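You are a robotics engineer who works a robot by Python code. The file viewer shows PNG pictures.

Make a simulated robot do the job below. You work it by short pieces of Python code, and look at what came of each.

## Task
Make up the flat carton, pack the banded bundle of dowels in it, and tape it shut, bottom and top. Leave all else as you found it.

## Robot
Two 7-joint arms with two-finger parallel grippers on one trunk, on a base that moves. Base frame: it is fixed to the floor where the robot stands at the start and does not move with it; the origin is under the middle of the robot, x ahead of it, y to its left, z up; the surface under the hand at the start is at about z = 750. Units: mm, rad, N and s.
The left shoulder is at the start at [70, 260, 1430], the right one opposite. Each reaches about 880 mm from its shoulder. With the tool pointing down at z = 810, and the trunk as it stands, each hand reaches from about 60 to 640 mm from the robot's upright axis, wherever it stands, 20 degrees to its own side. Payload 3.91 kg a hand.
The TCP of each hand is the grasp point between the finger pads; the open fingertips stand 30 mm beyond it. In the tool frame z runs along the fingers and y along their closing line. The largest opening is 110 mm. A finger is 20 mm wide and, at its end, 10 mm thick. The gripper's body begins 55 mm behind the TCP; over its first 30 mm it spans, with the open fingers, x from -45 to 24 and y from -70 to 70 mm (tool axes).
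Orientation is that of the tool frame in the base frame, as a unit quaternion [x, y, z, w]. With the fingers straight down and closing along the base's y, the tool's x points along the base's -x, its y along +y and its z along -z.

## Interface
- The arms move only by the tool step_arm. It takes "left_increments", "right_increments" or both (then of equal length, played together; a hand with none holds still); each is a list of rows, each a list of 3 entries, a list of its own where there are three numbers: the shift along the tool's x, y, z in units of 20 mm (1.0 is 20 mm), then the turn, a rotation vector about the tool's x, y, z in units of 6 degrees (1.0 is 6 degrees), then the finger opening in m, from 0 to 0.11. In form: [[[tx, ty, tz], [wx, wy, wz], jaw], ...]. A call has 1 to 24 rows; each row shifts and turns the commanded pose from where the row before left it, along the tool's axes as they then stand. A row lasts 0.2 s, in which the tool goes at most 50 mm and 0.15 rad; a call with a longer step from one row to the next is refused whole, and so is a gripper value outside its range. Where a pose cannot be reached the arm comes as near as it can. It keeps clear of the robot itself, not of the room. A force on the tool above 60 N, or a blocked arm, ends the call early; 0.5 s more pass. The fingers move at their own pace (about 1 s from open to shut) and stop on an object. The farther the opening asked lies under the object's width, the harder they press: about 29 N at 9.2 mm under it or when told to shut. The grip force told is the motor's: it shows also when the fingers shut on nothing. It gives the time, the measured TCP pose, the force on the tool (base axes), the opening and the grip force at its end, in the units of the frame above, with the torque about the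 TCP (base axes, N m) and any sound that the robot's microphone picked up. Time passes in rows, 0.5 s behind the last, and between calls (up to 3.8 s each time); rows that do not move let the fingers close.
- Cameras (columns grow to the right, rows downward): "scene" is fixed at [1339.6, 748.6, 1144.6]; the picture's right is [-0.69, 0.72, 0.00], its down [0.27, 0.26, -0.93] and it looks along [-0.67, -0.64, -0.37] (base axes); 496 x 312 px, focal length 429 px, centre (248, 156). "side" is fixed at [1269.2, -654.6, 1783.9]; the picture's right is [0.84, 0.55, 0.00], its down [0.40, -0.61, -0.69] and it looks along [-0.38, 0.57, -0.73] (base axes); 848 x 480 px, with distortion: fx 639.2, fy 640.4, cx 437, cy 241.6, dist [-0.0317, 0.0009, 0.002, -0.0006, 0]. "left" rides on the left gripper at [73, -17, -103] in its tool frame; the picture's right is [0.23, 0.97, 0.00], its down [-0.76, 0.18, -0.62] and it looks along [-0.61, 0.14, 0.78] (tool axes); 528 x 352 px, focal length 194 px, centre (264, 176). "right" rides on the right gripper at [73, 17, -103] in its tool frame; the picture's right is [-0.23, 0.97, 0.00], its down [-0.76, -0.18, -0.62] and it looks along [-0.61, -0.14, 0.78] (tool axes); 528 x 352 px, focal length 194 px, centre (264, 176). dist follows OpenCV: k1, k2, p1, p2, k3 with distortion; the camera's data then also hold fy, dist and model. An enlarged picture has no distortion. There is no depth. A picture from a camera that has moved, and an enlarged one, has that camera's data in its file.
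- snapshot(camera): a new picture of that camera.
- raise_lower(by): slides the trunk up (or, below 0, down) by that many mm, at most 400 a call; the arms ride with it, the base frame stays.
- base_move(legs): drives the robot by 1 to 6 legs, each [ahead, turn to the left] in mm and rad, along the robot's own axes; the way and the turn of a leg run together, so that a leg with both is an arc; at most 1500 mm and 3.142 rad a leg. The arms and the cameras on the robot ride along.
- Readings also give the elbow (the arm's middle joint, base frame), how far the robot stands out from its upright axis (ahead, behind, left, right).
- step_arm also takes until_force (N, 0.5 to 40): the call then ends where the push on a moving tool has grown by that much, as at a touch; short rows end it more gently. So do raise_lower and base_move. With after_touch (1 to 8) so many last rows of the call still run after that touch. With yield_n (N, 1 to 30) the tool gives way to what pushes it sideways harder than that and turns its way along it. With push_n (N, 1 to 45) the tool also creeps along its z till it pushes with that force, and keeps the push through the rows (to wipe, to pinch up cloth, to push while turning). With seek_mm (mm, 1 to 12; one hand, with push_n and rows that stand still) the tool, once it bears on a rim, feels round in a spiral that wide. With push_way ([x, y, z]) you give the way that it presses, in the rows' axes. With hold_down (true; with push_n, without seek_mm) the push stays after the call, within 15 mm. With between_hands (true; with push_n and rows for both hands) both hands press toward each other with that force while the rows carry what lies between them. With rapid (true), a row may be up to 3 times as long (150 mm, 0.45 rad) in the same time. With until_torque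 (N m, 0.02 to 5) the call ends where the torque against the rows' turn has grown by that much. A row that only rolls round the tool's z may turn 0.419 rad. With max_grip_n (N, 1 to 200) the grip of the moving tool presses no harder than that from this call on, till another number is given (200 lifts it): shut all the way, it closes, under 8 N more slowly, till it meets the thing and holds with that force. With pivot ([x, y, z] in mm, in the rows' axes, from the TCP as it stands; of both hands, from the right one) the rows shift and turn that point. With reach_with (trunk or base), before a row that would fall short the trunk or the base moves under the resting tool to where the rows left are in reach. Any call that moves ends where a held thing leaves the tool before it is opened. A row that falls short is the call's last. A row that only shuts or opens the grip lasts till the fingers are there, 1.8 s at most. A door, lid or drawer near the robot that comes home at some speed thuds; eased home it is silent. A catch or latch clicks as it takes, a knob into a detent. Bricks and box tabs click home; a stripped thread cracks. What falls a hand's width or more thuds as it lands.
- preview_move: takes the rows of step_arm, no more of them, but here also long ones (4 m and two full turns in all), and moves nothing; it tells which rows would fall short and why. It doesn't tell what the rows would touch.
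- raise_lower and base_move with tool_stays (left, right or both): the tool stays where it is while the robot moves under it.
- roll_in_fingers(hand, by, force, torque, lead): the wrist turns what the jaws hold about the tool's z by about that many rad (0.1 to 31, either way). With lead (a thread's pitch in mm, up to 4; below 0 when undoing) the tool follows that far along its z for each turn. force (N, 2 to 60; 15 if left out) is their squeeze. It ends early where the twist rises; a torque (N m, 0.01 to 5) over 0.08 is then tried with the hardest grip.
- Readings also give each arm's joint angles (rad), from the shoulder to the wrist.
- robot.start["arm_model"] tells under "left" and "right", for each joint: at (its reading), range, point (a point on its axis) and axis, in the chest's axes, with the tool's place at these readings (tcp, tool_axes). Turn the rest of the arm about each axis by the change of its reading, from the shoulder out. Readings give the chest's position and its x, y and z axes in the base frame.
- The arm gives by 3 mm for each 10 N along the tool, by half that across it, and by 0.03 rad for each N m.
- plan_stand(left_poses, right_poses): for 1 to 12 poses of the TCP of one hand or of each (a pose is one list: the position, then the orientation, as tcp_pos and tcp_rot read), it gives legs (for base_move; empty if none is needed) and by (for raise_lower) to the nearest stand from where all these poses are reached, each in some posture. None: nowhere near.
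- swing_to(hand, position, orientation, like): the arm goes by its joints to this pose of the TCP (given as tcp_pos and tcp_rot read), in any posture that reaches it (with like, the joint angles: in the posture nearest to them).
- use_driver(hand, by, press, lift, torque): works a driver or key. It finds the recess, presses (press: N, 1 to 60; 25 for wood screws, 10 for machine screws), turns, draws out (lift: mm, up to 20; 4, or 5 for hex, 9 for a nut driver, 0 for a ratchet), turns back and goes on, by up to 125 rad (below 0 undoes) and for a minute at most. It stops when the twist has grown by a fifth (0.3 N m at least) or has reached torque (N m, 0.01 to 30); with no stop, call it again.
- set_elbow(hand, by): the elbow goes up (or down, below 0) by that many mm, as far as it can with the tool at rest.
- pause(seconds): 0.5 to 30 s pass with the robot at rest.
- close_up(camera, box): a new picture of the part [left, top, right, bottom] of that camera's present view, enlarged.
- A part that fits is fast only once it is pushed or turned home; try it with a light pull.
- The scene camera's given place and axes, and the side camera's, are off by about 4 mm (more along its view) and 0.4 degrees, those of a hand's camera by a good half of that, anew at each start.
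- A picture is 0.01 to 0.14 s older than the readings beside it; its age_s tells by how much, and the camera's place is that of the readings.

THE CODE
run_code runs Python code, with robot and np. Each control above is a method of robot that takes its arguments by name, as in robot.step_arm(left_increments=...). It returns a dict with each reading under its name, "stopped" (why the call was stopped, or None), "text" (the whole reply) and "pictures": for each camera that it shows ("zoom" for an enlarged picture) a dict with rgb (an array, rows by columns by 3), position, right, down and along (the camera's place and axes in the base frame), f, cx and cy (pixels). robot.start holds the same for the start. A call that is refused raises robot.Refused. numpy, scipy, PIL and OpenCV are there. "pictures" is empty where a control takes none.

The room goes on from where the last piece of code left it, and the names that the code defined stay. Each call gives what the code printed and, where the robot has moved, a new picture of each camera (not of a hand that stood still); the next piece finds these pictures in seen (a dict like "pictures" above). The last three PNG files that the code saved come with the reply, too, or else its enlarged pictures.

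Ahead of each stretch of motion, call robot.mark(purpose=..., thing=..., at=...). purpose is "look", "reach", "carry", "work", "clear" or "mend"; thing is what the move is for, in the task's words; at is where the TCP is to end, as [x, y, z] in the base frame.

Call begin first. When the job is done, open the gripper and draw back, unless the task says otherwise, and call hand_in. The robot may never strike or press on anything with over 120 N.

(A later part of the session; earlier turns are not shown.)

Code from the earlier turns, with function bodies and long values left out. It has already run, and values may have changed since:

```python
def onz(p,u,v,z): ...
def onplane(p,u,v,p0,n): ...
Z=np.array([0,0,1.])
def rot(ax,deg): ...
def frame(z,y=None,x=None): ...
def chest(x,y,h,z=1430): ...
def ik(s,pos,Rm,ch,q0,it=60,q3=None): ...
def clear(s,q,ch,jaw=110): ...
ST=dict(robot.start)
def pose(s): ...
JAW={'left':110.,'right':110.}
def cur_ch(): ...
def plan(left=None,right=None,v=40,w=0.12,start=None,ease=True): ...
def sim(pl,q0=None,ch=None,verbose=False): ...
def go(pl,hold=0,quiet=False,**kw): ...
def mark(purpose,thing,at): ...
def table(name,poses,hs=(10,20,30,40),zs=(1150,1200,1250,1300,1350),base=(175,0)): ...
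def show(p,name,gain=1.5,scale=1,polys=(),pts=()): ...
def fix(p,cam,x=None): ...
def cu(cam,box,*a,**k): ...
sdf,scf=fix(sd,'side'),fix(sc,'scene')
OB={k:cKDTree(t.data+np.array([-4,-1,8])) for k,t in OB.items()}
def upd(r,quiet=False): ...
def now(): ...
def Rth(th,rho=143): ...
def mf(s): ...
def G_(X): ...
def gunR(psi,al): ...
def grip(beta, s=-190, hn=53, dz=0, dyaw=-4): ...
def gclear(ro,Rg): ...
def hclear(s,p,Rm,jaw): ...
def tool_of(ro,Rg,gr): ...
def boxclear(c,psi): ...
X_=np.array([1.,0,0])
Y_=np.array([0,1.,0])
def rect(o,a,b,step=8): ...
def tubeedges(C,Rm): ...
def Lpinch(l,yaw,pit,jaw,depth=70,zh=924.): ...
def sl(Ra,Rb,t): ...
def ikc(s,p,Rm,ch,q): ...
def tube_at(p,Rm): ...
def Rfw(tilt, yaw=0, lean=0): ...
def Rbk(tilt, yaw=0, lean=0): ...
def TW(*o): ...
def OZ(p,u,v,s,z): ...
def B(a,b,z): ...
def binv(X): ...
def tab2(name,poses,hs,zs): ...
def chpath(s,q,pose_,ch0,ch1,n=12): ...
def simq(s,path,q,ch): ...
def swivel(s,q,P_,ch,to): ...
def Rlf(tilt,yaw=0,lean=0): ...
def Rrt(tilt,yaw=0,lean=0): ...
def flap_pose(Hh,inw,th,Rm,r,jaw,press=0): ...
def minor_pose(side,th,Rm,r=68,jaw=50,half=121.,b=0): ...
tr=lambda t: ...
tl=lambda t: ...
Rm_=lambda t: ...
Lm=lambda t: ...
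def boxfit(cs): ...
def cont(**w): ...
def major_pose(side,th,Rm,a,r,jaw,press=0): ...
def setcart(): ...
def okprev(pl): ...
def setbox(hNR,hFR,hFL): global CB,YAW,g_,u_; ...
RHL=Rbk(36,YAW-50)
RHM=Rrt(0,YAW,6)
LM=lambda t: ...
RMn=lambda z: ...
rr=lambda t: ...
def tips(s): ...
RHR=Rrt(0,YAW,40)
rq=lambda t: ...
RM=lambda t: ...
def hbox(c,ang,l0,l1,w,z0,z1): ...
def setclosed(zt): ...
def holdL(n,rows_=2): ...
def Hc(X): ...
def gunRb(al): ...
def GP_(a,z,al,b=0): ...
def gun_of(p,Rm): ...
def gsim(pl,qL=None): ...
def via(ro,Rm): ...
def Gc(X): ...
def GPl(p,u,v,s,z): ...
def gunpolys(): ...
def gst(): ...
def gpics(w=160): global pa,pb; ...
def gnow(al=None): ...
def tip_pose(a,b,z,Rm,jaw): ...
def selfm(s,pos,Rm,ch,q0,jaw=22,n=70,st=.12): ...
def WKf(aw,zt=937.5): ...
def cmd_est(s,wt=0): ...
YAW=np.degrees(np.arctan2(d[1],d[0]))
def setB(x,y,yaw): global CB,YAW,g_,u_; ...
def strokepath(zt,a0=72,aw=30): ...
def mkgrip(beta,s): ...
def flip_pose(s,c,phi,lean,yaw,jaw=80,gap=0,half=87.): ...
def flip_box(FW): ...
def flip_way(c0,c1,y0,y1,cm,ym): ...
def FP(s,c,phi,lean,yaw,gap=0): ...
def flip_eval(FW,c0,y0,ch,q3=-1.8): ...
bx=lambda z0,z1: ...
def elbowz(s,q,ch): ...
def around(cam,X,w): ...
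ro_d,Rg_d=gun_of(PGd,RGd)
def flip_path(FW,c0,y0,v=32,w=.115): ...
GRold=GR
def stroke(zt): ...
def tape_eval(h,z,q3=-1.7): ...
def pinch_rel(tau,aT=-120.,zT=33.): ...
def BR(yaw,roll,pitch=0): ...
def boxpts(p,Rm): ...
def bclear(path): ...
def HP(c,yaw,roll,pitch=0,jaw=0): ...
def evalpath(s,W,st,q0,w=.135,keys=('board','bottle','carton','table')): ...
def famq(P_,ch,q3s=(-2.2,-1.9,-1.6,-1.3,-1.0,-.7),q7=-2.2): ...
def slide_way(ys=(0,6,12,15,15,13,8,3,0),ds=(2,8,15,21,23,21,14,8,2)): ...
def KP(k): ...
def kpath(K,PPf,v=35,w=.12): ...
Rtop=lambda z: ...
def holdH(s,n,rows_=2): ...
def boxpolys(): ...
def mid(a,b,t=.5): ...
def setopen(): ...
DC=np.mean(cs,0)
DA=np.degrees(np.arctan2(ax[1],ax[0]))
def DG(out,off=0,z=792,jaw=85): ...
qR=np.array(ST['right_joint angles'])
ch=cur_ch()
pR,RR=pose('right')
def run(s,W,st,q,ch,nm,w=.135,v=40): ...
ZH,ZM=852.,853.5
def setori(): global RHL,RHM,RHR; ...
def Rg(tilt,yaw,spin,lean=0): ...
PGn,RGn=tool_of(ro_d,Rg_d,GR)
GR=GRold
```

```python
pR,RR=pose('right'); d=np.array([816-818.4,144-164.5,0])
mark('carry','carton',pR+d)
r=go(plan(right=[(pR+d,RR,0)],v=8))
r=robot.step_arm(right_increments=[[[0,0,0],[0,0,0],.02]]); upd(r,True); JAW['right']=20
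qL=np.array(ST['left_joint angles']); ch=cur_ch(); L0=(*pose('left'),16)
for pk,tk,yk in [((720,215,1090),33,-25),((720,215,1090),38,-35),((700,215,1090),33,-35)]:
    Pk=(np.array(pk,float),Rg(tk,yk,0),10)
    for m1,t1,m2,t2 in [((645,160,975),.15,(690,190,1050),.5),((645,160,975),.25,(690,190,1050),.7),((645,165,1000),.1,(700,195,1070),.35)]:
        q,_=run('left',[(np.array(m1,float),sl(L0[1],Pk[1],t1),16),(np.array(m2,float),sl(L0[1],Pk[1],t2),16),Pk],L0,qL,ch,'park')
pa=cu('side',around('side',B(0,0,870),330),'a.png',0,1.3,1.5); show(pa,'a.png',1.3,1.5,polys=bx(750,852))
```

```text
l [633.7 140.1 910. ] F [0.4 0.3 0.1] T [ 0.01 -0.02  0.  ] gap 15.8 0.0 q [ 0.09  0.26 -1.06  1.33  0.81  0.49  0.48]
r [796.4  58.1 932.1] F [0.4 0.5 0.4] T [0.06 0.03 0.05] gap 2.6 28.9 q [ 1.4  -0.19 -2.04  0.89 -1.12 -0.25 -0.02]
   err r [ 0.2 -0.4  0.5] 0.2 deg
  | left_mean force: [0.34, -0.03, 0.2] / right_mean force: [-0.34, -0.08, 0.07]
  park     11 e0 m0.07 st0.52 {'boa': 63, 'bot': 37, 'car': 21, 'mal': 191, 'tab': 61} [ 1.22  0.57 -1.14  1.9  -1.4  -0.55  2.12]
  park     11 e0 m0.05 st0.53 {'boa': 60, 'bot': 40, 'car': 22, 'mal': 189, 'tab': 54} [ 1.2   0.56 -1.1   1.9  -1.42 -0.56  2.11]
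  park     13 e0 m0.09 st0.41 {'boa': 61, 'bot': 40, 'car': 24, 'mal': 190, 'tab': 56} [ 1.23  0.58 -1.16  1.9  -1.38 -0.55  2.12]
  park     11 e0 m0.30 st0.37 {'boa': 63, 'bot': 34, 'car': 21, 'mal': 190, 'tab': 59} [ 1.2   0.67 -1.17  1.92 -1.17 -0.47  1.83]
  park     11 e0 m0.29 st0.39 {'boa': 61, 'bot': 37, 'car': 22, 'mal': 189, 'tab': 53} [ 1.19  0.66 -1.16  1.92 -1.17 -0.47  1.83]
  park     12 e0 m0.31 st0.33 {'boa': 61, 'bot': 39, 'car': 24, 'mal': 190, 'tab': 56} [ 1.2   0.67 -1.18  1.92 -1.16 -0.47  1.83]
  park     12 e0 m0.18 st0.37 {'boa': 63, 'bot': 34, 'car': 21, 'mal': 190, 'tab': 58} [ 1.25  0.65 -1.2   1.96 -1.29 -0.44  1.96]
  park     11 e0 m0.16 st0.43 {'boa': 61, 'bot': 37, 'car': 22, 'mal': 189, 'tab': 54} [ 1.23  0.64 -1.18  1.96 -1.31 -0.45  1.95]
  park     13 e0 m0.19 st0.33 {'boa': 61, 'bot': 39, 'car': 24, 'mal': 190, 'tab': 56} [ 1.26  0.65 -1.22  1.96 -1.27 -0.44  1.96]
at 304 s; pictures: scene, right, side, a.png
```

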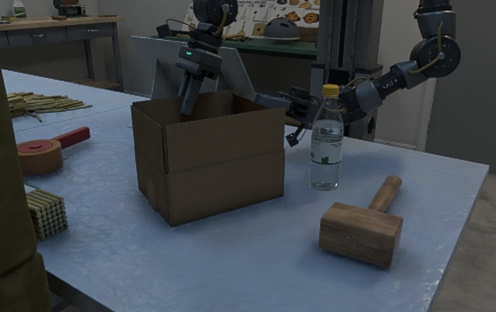

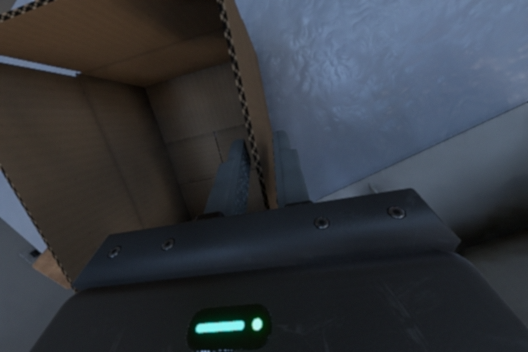

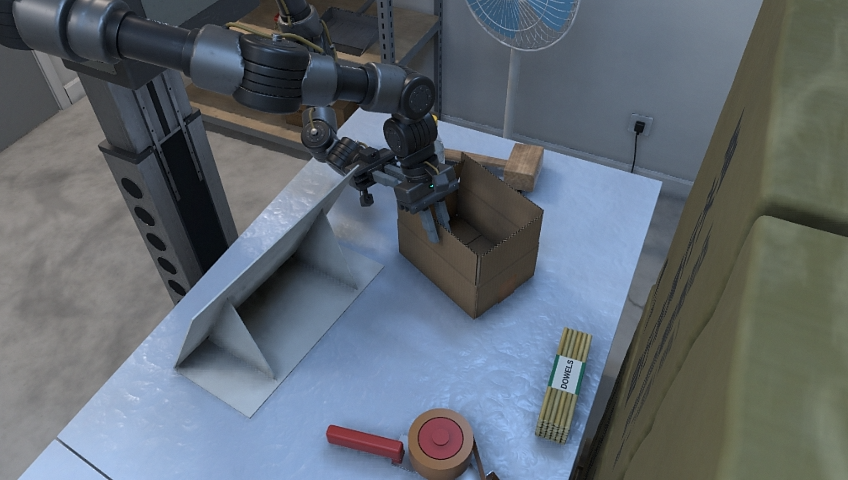

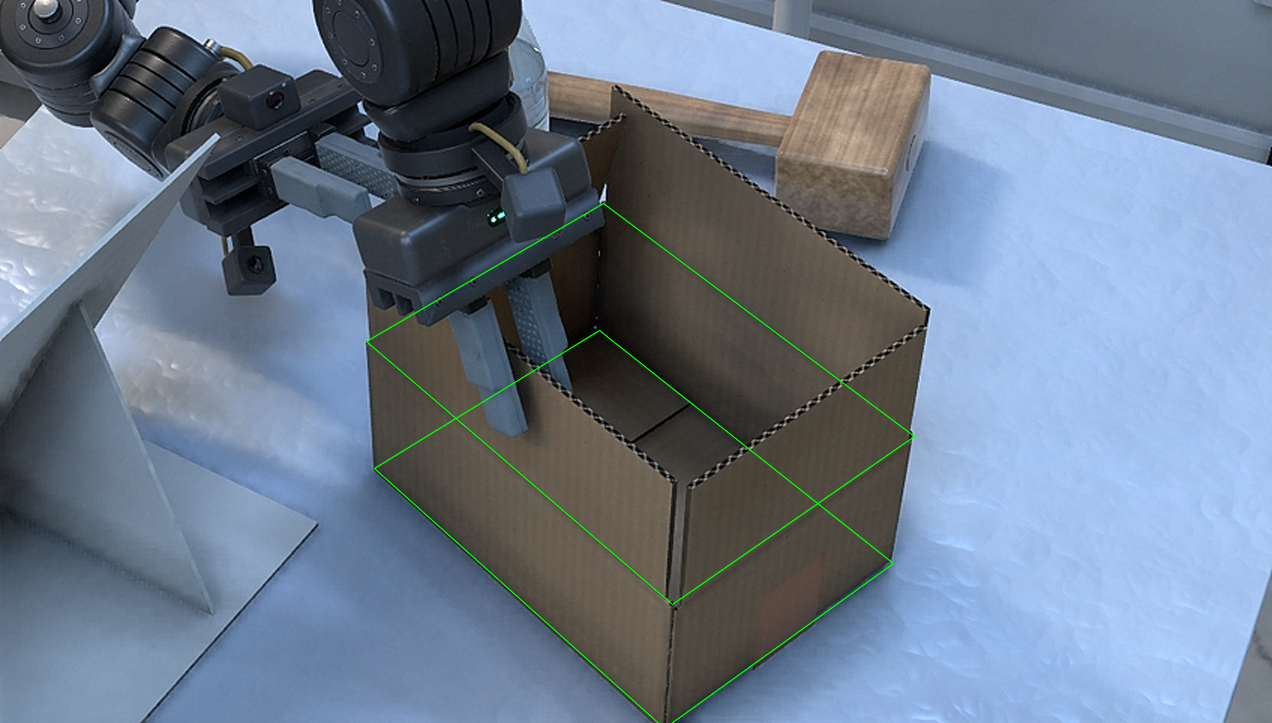

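```python
pR,RR=pose('right'); G=DG(17,z=803,jaw=80)
Pk=(np.array([720,215,1090.]),Rg(38,-35,0),12)
WL=[(np.array([640,158,1000.]),sl(L0[1],Pk[1],.1),16),(np.array([695,192,1070.]),sl(L0[1],Pk[1],.35),14),Pk]
WR=[(pR+[8,-3,58],RR,30),(np.array([865,10,1010.]),sl(RR,G[1],.3),55),(np.array([915,-25,1015.]),Rfw(20,-38,25),80)]
pl=plan(left=WL,right=WR,w=.11,v=35); qq=sim(pl)
for H in (30,55,78):
    q,e=chpath('right',qq['right'],WR[-1],(169,0,7,1351),(169,0,H,1351),20); print(H,q.round(2),round(e),clear('right',q,chest(169,0,H,1351),80)['board'])
print([ (h,clear('left',qq['left'],chest(169,0,h,1351),12)['bottle']) for h in (7,12,17,22,27,32)],clear('left',qq['left'],chest(169,0,78,1160),12))
if okprev(pl):
    mark('reach','bundle of dowels',G[0]); r=go(pl); now()
```

```text
sim left 15 rows err 0 margin 0.31 {'board': 59, 'bottle': 48, 'mallet': 191, 'carton': 24, 'dowels': 440, 'table': 53} end [ 1.21  0.67 -1.19  1.92 -1.16 -0.47  1.83]
sim right 15 rows err 0 margin 0.22 {'board': 93, 'bottle': 207, 'mallet': 338, 'carton': 8, 'dowels': 237, 'table': 166} end [ 1.5   0.17 -1.89  1.04 -0.84 -0.26 -0.  ]
   arm-arm 96
30 [ 1.54  0.83 -1.91  1.61 -0.89 -0.49  0.23] 0 196
55 [ 1.57  1.56 -1.97  1.94 -0.86 -0.61  0.2 ] 0 196
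78 [ 1.52  2.25 -2.    2.   -0.68 -0.53 -0.07] 0 196
[(7, 137), (12, 116), (17, 98), (22, 97), (27, 113), (32, 144)] {'board': 612, 'bottle': 498, 'mallet': 446, 'carton': 627, 'dowels': 1043, 'table': 118}
preview: every row is in reach
l [ 721.6  215.3 1090.4] F [ 0.4 -0.5  0. ] T [-0.01  0.03  0.05] gap 12.8 0.0 q [ 1.2   0.67 -1.18  1.92 -1.16 -0.47  1.83]
r [ 914.3  -24.9 1014.7] F [0.7 0.9 0.1] T [ 0.01 -0.01  0.02] gap 78.8 0.0 q [ 1.49  0.18 -1.88  1.05 -0.84 -0.29 -0.01]
   err l [1.6 0.3 0.4] 0.1 deg
   err r [-0.7  0.1 -0.3] 0.4 deg
{'left': {'board': 182, 'bottle': 140, 'mallet': 314, 'carton': 130, 'dowels': 448, 'table': 312}, 'right': {'board': 193, 'bottle': 363, 'mallet': 465, 'carton': 76, 'dowels': 238, 'table': 217}}
at 308 s; pictures: scene, right, left, side
```

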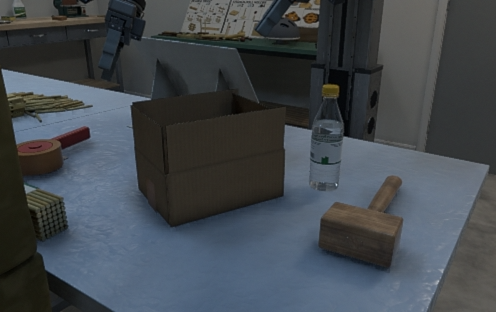

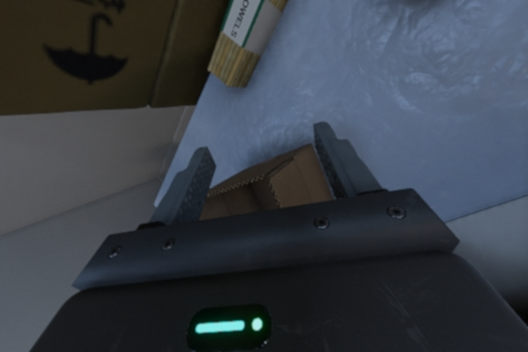

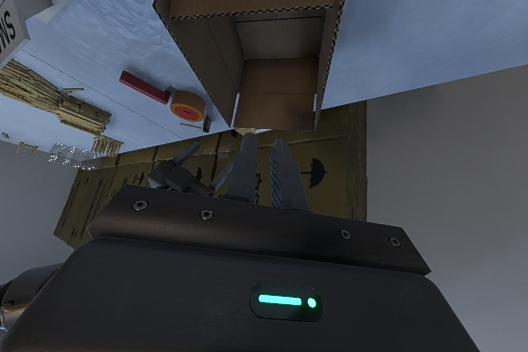

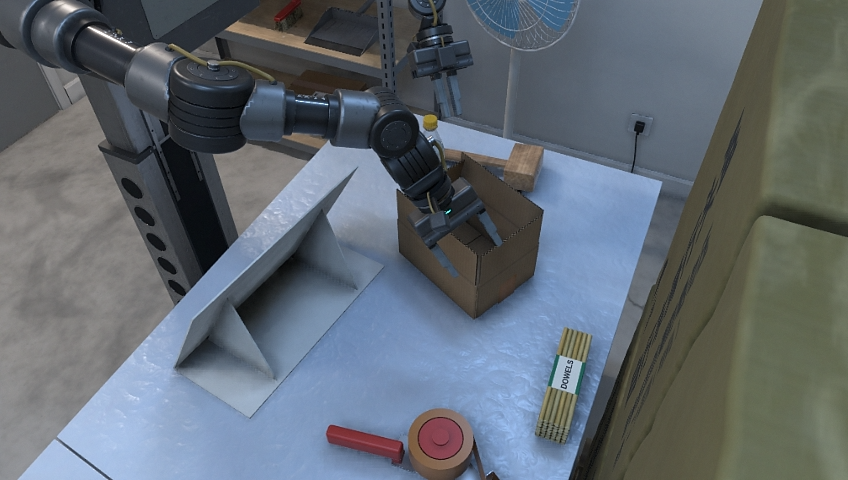

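```python
r=robot.base_move(legs=[[0,float(np.radians(70))]],tool_stays='right'); upd(r); now(); print(ST['robot x, y, heading'],cur_ch()[0],ST['stands out'])
```

```text
l [ 158.8  592.2 1089.9] F [-0.1  1.1 -0.4] T [-0.02 -0.02 -0.02] gap 12.8 0.0 q [ 1.2   0.66 -1.17  1.92 -1.16 -0.47  1.83]
r [ 914.3  -32.1 1013.8] F [-1.  -0.7  0.3] T [ 0.   -0.03 -0.01] gap 78.8 0.1 q [ 1.5   2.21 -2.01  2.   -0.66 -0.55 -0.05]
{'left': {'board': 667, 'bottle': 527, 'mallet': 507, 'carton': 647, 'dowels': 1071, 'table': 312}, 'right': {'board': 193, 'bottle': 368, 'mallet': 471, 'carton': 78, 'dowels': 239, 'table': 218}}
[162.1, -2.1, 1.338] [ 168.5   -2.1 1353.1] [606.0, 284.0, 547.0, 766.0]
at 318 s; pictures: scene, right, left, side
```

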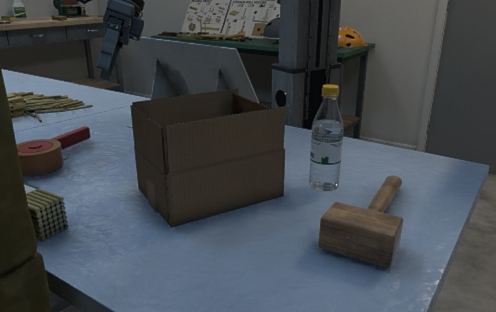

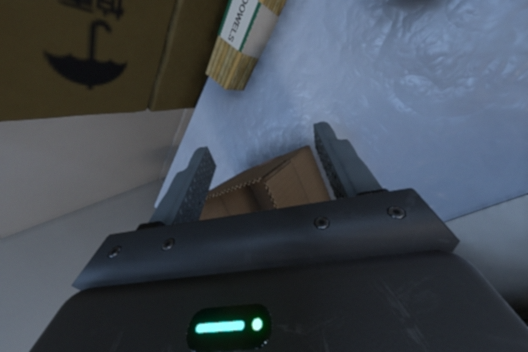

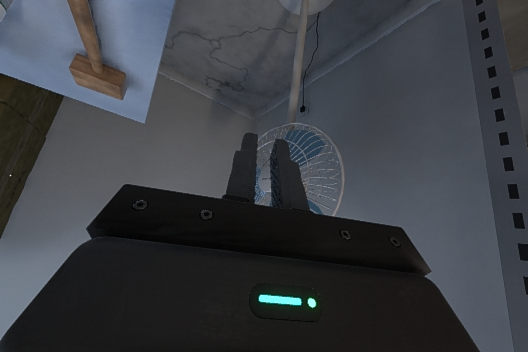

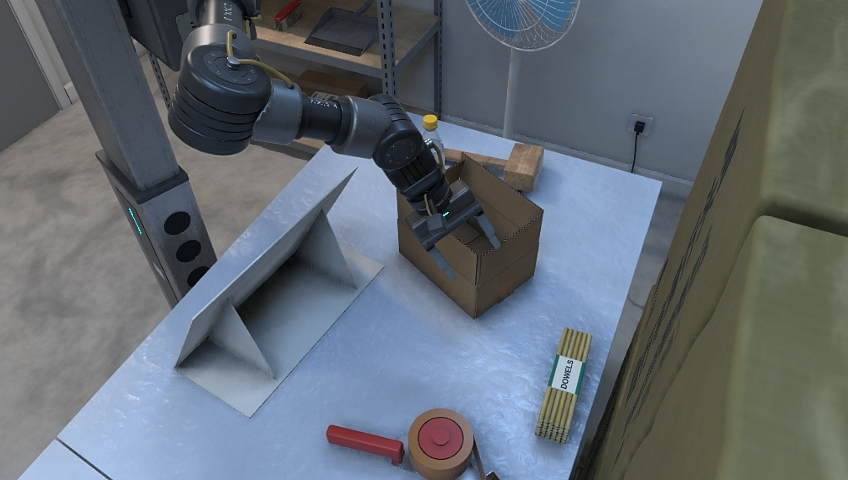

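```python
pr=fix(seen['right'],'right') if 'right' in seen else None
def az(p,u,v): X=onz(p,u,v,0.); o=np.array(p['position']); return o[:2],(X-o)[:2]/np.linalg.norm((X-o)[:2])
def isect(a,b): t=np.linalg.solve(np.c_[a[1],-b[1]],b[0]-a[0]); return (a[0]+t[0]*a[1]).round()
print(isect(az(sdf,700,170),az(pr,60,117)),isect(az(sdf,700,170),az(scf,38,230)))
ch=cur_ch(); qR=np.array(ST['right_joint angles'])
for out in (15,17,19):
  for zl in (1150,1170,1190):
    dz=1353-zl; G=DG(out,z=803,jaw=80); print(out,zl)
    q,P_=run('right',[(G[0]+Z*(dz+55),G[1],80)],(*pose('right'),80),qR,ch,'out')
    q,P_=run('right',[G],(P_[0]-Z*dz,P_[1],80),q,(ch[0]-Z*dz,ch[1]),'grasp',v=15)
```

```text
[1190.  244.] [1189.  257.]
15 1150
  out      7 e0 m0.20 st0.42 {'boa': 217, 'bot': 380, 'car': 94, 'mal': 482, 'tab': 222} [ 1.39  1.43 -1.98  0.24 -1.08  0.54  0.13]
  grasp    5 e0 m0.24 st0.09 {'boa': 78, 'bot': 295, 'car': 105, 'mal': 460, 'tab': 12} [ 1.03  1.46 -1.83  0.44 -0.8   0.58  0.44]
15 1170
  out      7 e0 m0.37 st0.35 {'boa': 216, 'bot': 380, 'car': 93, 'mal': 481, 'tab': 220} [ 1.38  1.48 -2.01  0.41 -0.97  0.52  0.28]
  grasp    5 e0 m0.40 st0.10 {'boa': 98, 'bot': 309, 'car': 107, 'mal': 478, 'tab': 12} [ 1.04  1.47 -2.03  0.52 -0.59  0.63  0.65]
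15 1190
  out      7 e0 m0.37 st0.32 {'boa': 214, 'bot': 380, 'car': 92, 'mal': 480, 'tab': 218} [ 1.41  1.5  -2.2   0.51 -0.8   0.57  0.46]
  grasp    5 e0 m0.35 st0.12 {'boa': 115, 'bot': 316, 'car': 107, 'mal': 484, 'tab': 12} [ 1.02  1.44 -2.21  0.54 -0.36  0.67  0.88]
17 1150
  out      7 e0 m0.38 st0.33 {'boa': 216, 'bot': 380, 'car': 93, 'mal': 482, 'tab': 222} [ 1.42  1.55 -1.79  0.47 -1.09  0.3   0.15]
  grasp    5 e0 m0.43 st0.10 {'boa': 87, 'bot': 308, 'car': 113, 'mal': 492, 'tab': 10} [ 1.17  1.54 -1.96  0.6  -0.72  0.49  0.51]
17 1170
  out      7 e0 m0.39 st0.31 {'boa': 215, 'bot': 380, 'car': 93, 'mal': 481, 'tab': 220} [ 1.46  1.56 -1.99  0.54 -0.96  0.38  0.29]
  grasp    5 e0 m0.41 st0.11 {'boa': 105, 'bot': 316, 'car': 112, 'mal': 494, 'tab': 10} [ 1.19  1.51 -2.16  0.63 -0.54  0.55  0.69]
17 1190
  out      7 e0 m0.38 st0.29 {'boa': 214, 'bot': 379, 'car': 92, 'mal': 480, 'tab': 218} [ 1.49  1.55 -2.19  0.6  -0.81  0.45  0.43]
  grasp    5 e0 m0.35 st0.12 {'boa': 120, 'bot': 322, 'car': 110, 'mal': 494, 'tab': 10} [ 1.08  1.48 -2.22  0.62 -0.36  0.59  0.86]
19 1150
  out      7 e0 m0.39 st0.29 {'boa': 216, 'bot': 380, 'car': 93, 'mal': 482, 'tab': 222} [ 1.47  1.62 -1.8   0.61 -1.04  0.21  0.21]
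  grasp    5 e0 m0.46 st0.10 {'boa': 90, 'bot': 314, 'car': 116, 'mal': 494, 'tab': 9} [ 1.33  1.58 -2.08  0.69 -0.69  0.41  0.53]
19 1170
  out      7 e0 m0.39 st0.28 {'boa': 215, 'bot': 380, 'car': 93, 'mal': 481, 'tab': 220} [ 1.52  1.61 -1.98  0.64 -0.94  0.29  0.3 ]
  grasp    5 e0 m0.35 st0.11 {'boa': 108, 'bot': 321, 'car': 114, 'mal': 494, 'tab': 9} [ 1.29  1.55 -2.22  0.7  -0.53  0.47  0.69]
19 1190
  out      7 e0 m0.39 st0.27 {'boa': 213, 'bot': 379, 'car': 92, 'mal': 480, 'tab': 218} [ 1.56  1.6  -2.18  0.67 -0.81  0.36  0.42]
  grasp    5 e0 m0.35 st0.13 {'boa': 124, 'bot': 326, 'car': 111, 'mal': 494, 'tab': 9} [ 1.12  1.51 -2.22  0.68 -0.36  0.51  0.84]
at 318 s; pictures: none, as the robot has not moved
```

```python
dz=183; G=DG(17,z=803,jaw=80)
pl=plan(right=[(G[0]+Z*(dz+55)+[-4,0,0],G[1],80)],v=35)
if okprev(pl):
    r=go(pl); now(); q=np.array(ST['right_joint angles']); c_=cur_ch(); print(c_[0]); cc=clear('right',q,(c_[0]-Z*dz,c_[1]),80); print(cc)
    if cc['board']>60 and cc['dowels']>8:
        r=robot.raise_lower(by=-dz); upd(r); now()
        pa=cu('side',around('side',[1128,-26,830],240),'a.png',0,1.3,1.5)
        dl=lambda z:[DC+rot(Z,DA)@np.array([a*101,b*27.3,0])+Z*z for a,b in ((-1,-1),(1,-1),(1,1),(-1,1))]
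        pc=cu('right',[100,0,430,220],'c.png',0,1.4,2); show(pc,'c.png',1.4,2,polys=[dl(811)])
```

```text
preview: every row is in reach
l [ 158.9  591.7 1090.2] F [-1.  -0.4  0.1] T [ 0.01  0.01 -0.03] gap 12.8 0.1 q [ 1.2   0.66 -1.17  1.92 -1.16 -0.47  1.83]
r [1122.9  -26.9 1040.3] F [ 0.2 -0.3 -0.2] T [ 0.02  0.05 -0.05] gap 78.8 0.0 q [ 1.45  1.58 -1.94  0.6  -0.98  0.33  0.29]
   err r [-1.6 -0.6 -0.7] 0.3 deg
{'left': {'board': 668, 'bottle': 528, 'mallet': 509, 'carton': 648, 'dowels': 1072, 'table': 314}, 'right': {'board': 294, 'bottle': 451, 'mallet': 557, 'carton': 196, 'dowels': 189, 'table': 250}}
[ 167.4   -2.3 1354.9]
{'board': 111, 'bottle': 326, 'mallet': 502, 'carton': 142, 'dowels': 14, 'table': 67}
l [160.  591.7 907.3] F [ 0.3 -0.2 -0.2] T [ 0.04  0.01 -0.02] gap 12.8 0.0 q [ 1.2   0.66 -1.17  1.92 -1.17 -0.46  1.83]
r [1123.7  -25.4  857.8] F [ 0.9 -0.2 -0.4] T [-0.01  0.   -0.01] gap 78.8 0.1 q [ 1.06  1.59 -1.57  0.61 -0.96  0.34  0.31]
{'left': {'board': 608, 'bottle': 487, 'mallet': 433, 'carton': 615, 'dowels': 1033, 'table': 130}, 'right': {'board': 111, 'bottle': 325, 'mallet': 501, 'carton': 143, 'dowels': 11, 'table': 65}}
at 323 s; pictures: scene, right, left, side, a.png, c.png
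```

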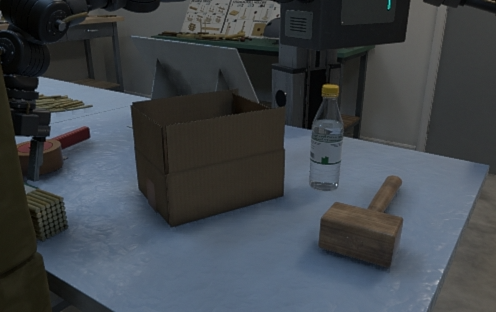

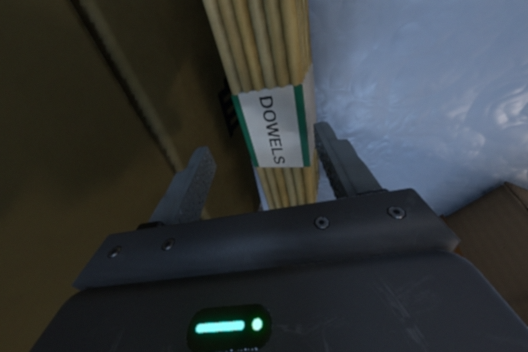

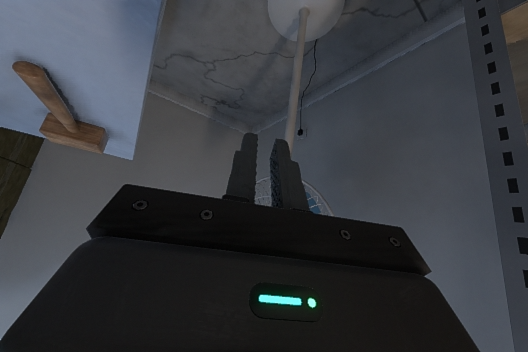

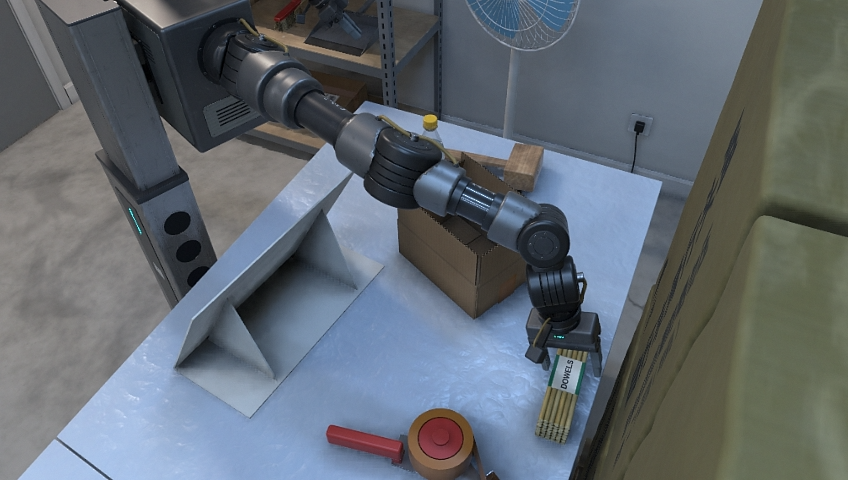

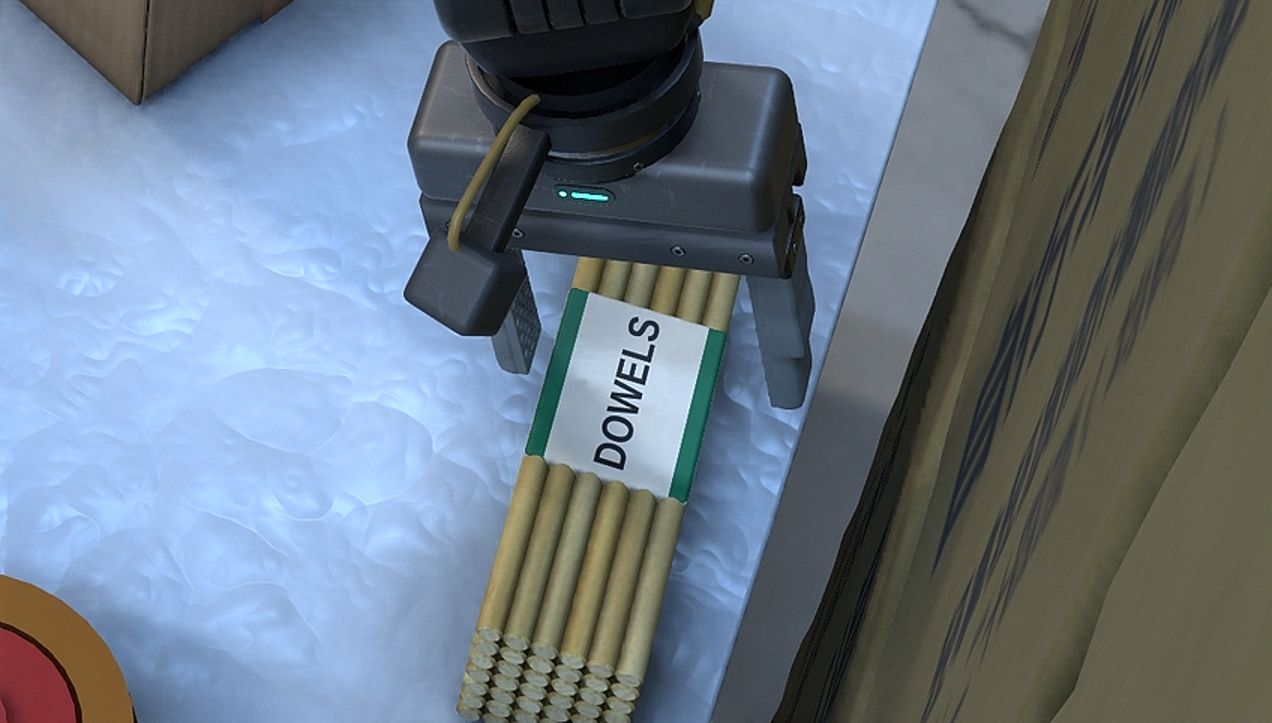

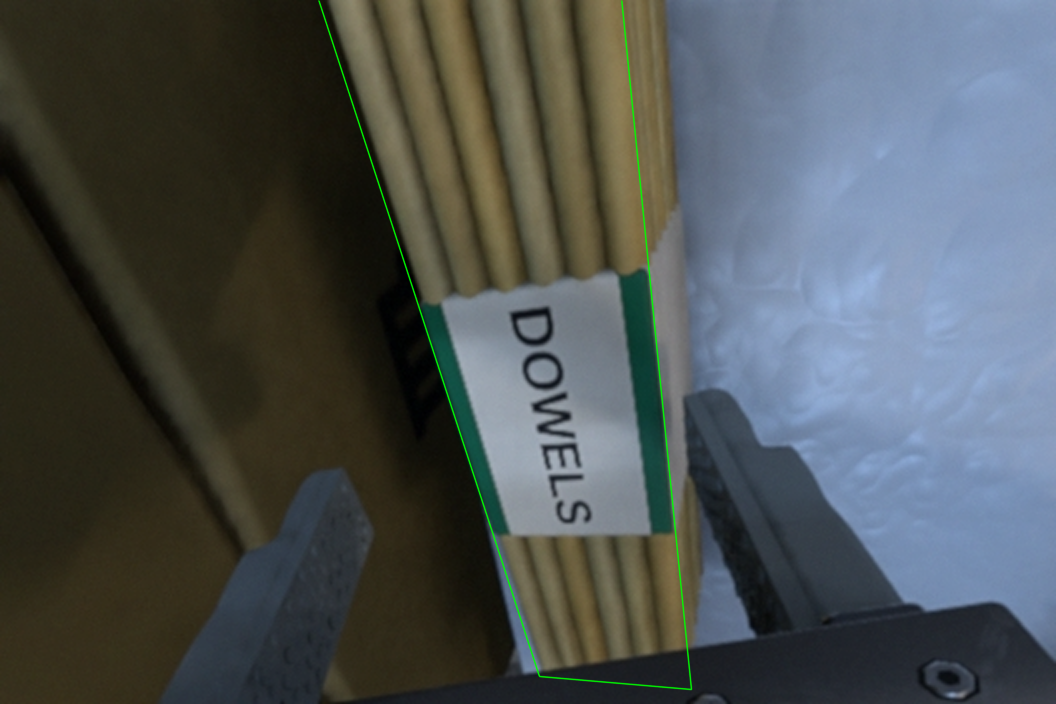

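```python
nD=rot(Z,DA-90)@X_
GD=(DC-nD*6+Z*801,G[1],80)
pl=plan(right=[GD],v=20); sim(pl); r=go(pl)
r=robot.step_arm(right_increments=[[[0,0,0],[0,0,0],0.]]); upd(r); JAW['right']=0
pa=cu('side',around('side',[1128,-26,810],220),'a.png',0,1.3,1.5); pb=cu('scene',around('scene',[1110,60,800],130),'b.png',0,2.2,2.5)
```

```text
sim right 4 rows err 0 margin 0.56 {'board': 105, 'bottle': 320, 'mallet': 492, 'carton': 115, 'dowels': 7, 'table': 8} end [ 0.89  1.54 -1.77  0.67 -0.61  0.48  0.62]
   arm-arm 555
l [160.  591.5 906.8] F [-1.2  0.4  0.6] T [ 0.   -0.01 -0.03] gap 12.8 0.1 q [ 1.2   0.66 -1.17  1.92 -1.16 -0.46  1.83]
r [1125.2  -26.9  800.5] F [-0.2  0.5  0.4] T [-0.01 -0.01  0.02] gap 78.8 0.0 q [ 0.85  1.53 -1.74  0.65 -0.6   0.49  0.63]
   err r [ 2.5  0.8 -0.5] 0.4 deg
l [160.1 592.  907.4] F [-0.4  0.3 -0.3] T [ 0.   -0.01 -0.04] gap 12.8 0.1 q [ 1.2   0.66 -1.17  1.92 -1.16 -0.46  1.83]
r [1125.6  -26.4  800.2] F [ 1.  -0.7 -2.1] T [-0.02  0.02 -0.02] gap 53.5 29.3 q [ 0.85  1.52 -1.74  0.63 -0.61  0.51  0.61]
  | left_mean force: [0.25, 0.07, -0.18] / right_mean force: [-0.15, 0.08, 1.09]
at 326 s; pictures: scene, right, side, a.png, b.png
```

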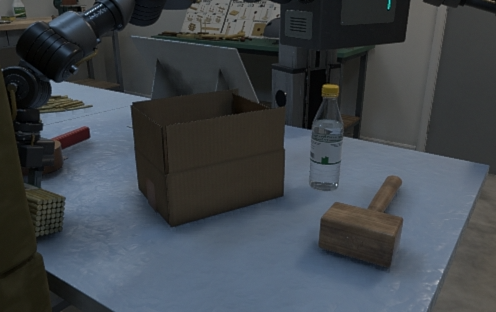

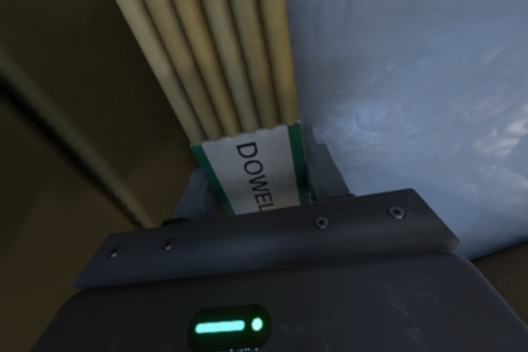

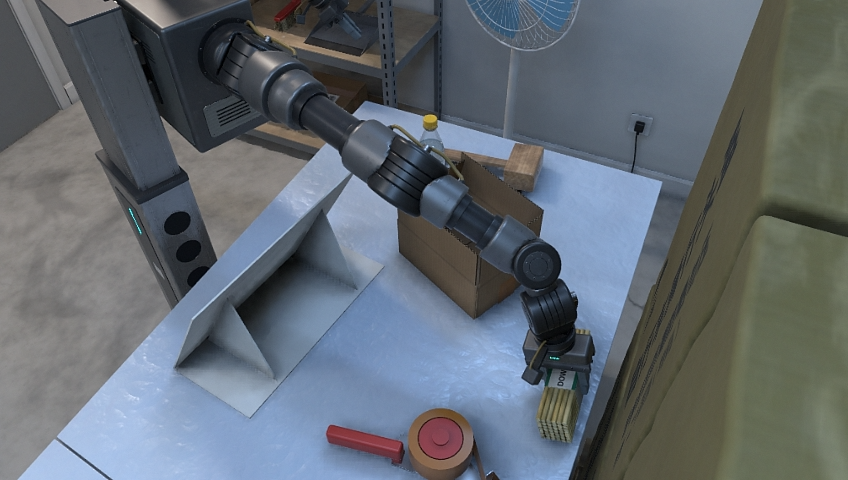

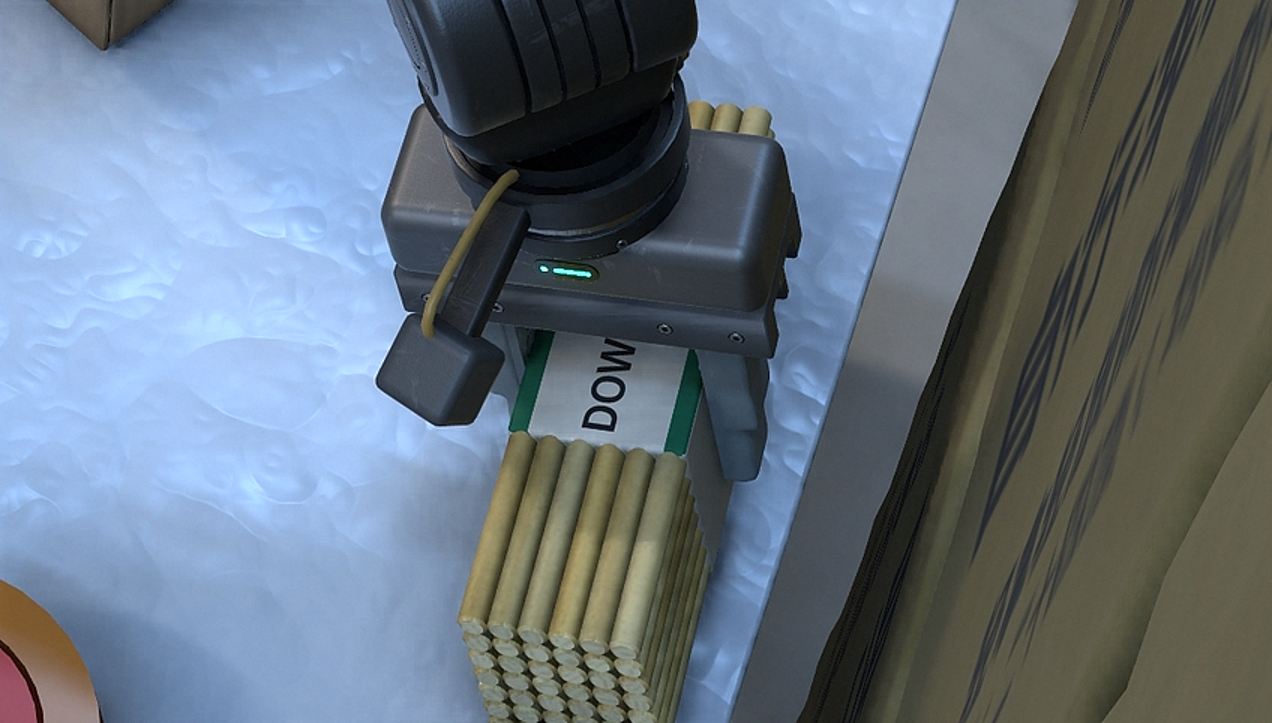

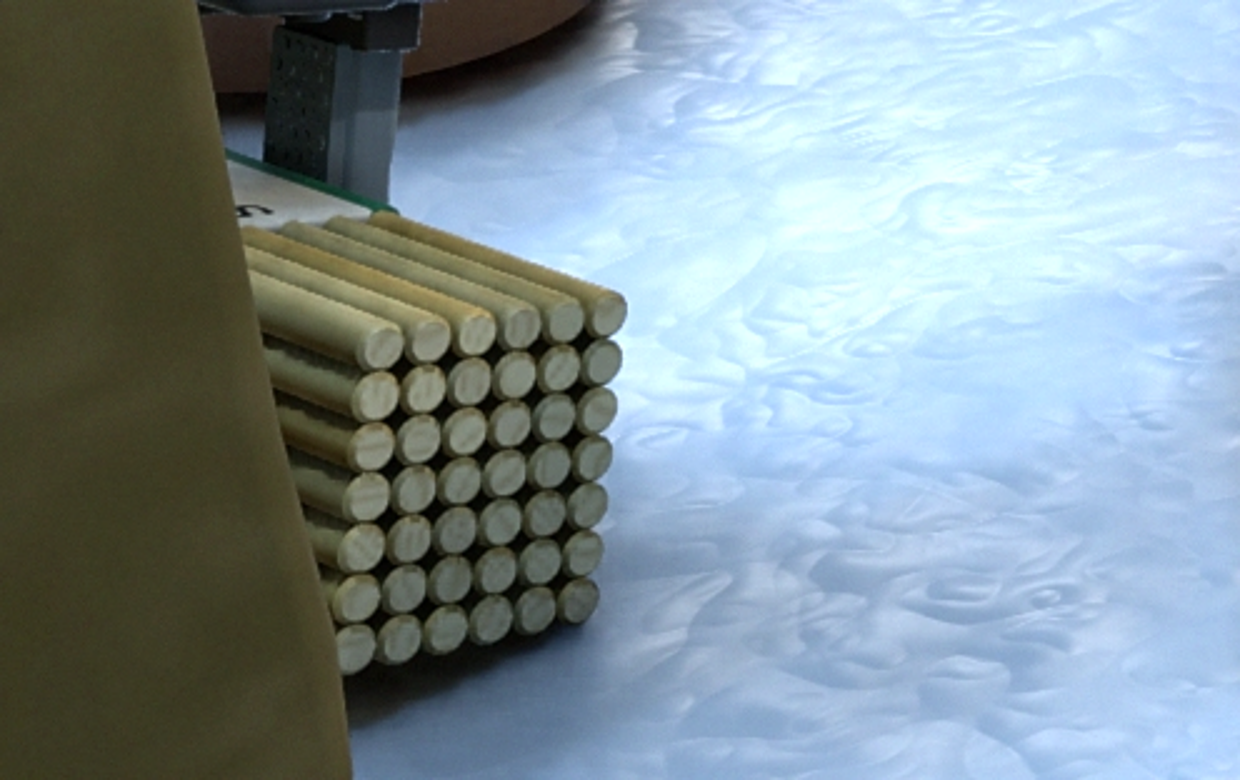

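```python
pR,RR=pose('right')
X,e=TW((pa,758,119,1.5),(pb,380,348,2.5)); print('left end outer top dowel in tool',(RR.T@(X-pR)).round(1),e)
for u,v in [(473,628),(627,655)]:
    X2=onplane(pa,u/1.5,v/1.5,X,RR[:,2]); print((RR.T@(X2-pR)).round(1))
RB=Rfw(0,YAW,0); mark('carry','bundle of dowels',B(5,0,801))
r=robot.raise_lower(by=138); upd(r); ch=cur_ch(); print(ch[0]); qR=np.array(ST['right_joint angles'])
DP=np.array([[x,y,z] for x in np.linspace(-101,101,11) for y in (-27,0,27) for z in (-19,44)])
pl=plan(right=[(np.array([1040,15,1010.]),sl(RR,RB,.35),0),(B(11,0,1010),RB,0)],v=35,w=.11); qq=sim(pl)
print([round(OB['carton'].query(p+DP@Rm.T)[0].min()) for p,Rm,j in pl['right']])
run('right',[(B(8,0,800),RB,55)],pl['right'][-1],qq['right'],ch,'place')
```

```text
left end outer top dowel in tool [-97.5 -23.8 -11.6] [0.5, 0.5]
[100.8  20.8 -11.6]
[101.1 -24.9 -11.6]
l [ 159.6  592.  1044.5] F [-0.4  0.8 -0.1] T [-0.01 -0.01 -0.03] gap 12.8 0.0 q [ 1.21  0.67 -1.18  1.92 -1.16 -0.46  1.84]
r [1124.9  -27.1  938.6] F [ 0.3  0.1 -3.3] T [0.   0.01 0.  ] gap 53.5 28.7 q [ 1.49  1.54 -2.46  0.68 -0.52  0.52  0.71]
[ 169.7   -1.9 1307. ]
sim right 12 rows err 0 margin 0.01 {'board': 178, 'bottle': 217, 'mallet': 311, 'carton': 46, 'dowels': 111, 'table': 173} end [ 1.51  1.67 -1.63  1.94 -1.46 -0.04  0.31]
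   arm-arm 555
[147, 133, 110, 78, 49, 26, 29, 30, 31, 33, 34, 34, 34]
  place    7 e0 m0.09 st0.14 {'boa': 165, 'bot': 170, 'car': 15, 'mal': 217, 'tab': 19} [ 1.13  1.39 -2.05  1.61 -0.66 -0.11  0.23]
at 328 s; pictures: scene, right, left, side
```

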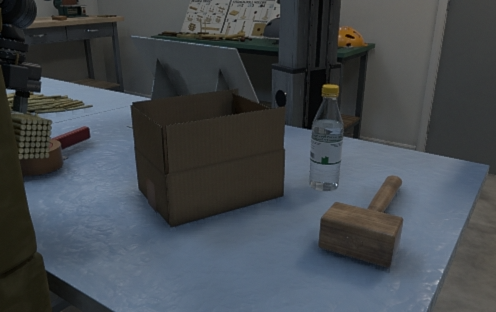

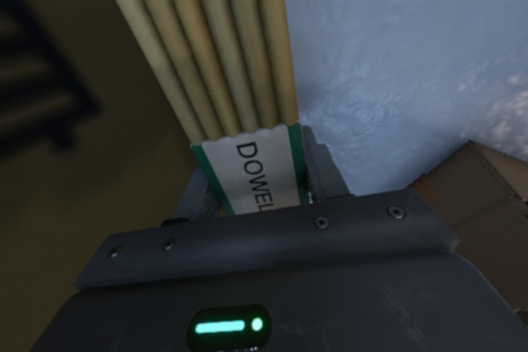

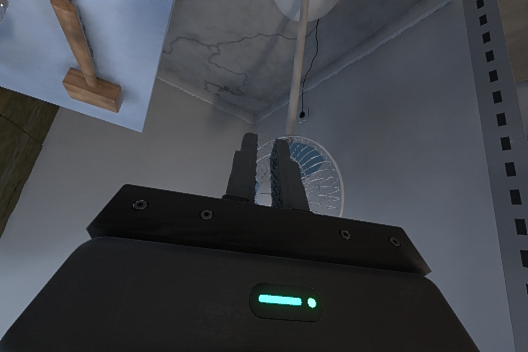

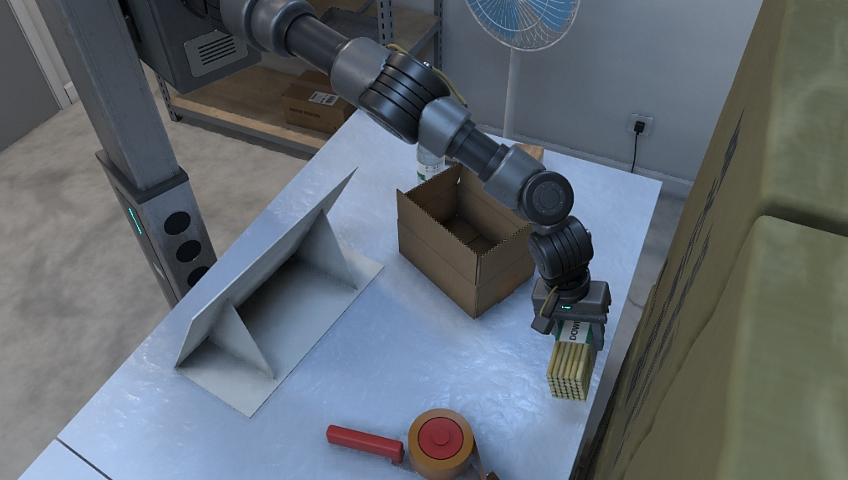

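```python
RR=pose('right')[1]; RB2=Rfw(1,YAW,6)
DP=np.array([[x,y,z] for x in np.linspace(-98,102,11) for y in (-27,0,27) for z in (-16,47)])
pl=plan(right=[(np.array([1045,10,1012.]),sl(RR,RB2,.35),0),(B(40,-10,1012),sl(RR,RB2,.92),0),(B(9,2,998),RB2,0)],v=35,w=.11); qq=sim(pl)
print([round(OB['carton'].query(p+DP@Rm.T)[0].min()) for p,Rm,j in pl['right']])
if okprev(pl):
    r=go(pl); now(); p,Rm=pose('right')
    dp=[[p+Rm@np.array([x,y,z]) for x,y in ((-98,-27),(101.5,-27),(101.5,27),(-98,27))] for z in (-16,47)]
    op=[[B(-99,-82,931),B(121,-82,934.5),B(121,82,934.5),B(-99,82,931)]]
    pa=cu('side',around('side',B(0,0,930),300),'a.png',0,1.3,1.5); show(pa,'a.png',1.3,1.5,polys=dp+op)
    pb=cu('scene',around('scene',B(0,0,920),220),'b.png',0,1.9,2.5); show(pb,'b.png',1.9,2.5,polys=dp+op)
```

```text
sim right 12 rows err 0 margin 0.06 {'board': 167, 'bottle': 210, 'mallet': 301, 'carton': 48, 'dowels': 112, 'table': 174} end [ 1.7   1.74 -1.84  2.   -1.35 -0.13  0.29]
   arm-arm 554
[149, 135, 114, 83, 52, 27, 27, 29, 30, 30, 32, 25, 20]
preview: every row is in reach
l [ 159.3  592.1 1044.7] F [-0.3  0.  -0.3] T [-0.01 -0.02  0.02] gap 12.8 0.0 q [ 1.21  0.67 -1.18  1.92 -1.16 -0.46  1.84]
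r [824.2 146.3 996. ] F [ 0.5  0.2 -3.5] T [ 0.02  0.01 -0.01] gap 53.5 28.8 q [ 1.37  1.73 -1.58  2.01 -1.27 -0.12  0.31]
   err r [-1.   2.9 -2. ] 0.4 deg
{'left': {'board': 652, 'bottle': 515, 'mallet': 483, 'carton': 637, 'dowels': 1061, 'table': 267}, 'right': {'board': 166, 'bottle': 208, 'mallet': 282, 'carton': 57, 'dowels': 302, 'table': 214}}
at 332 s; pictures: scene, right, side, a.png, b.png
```

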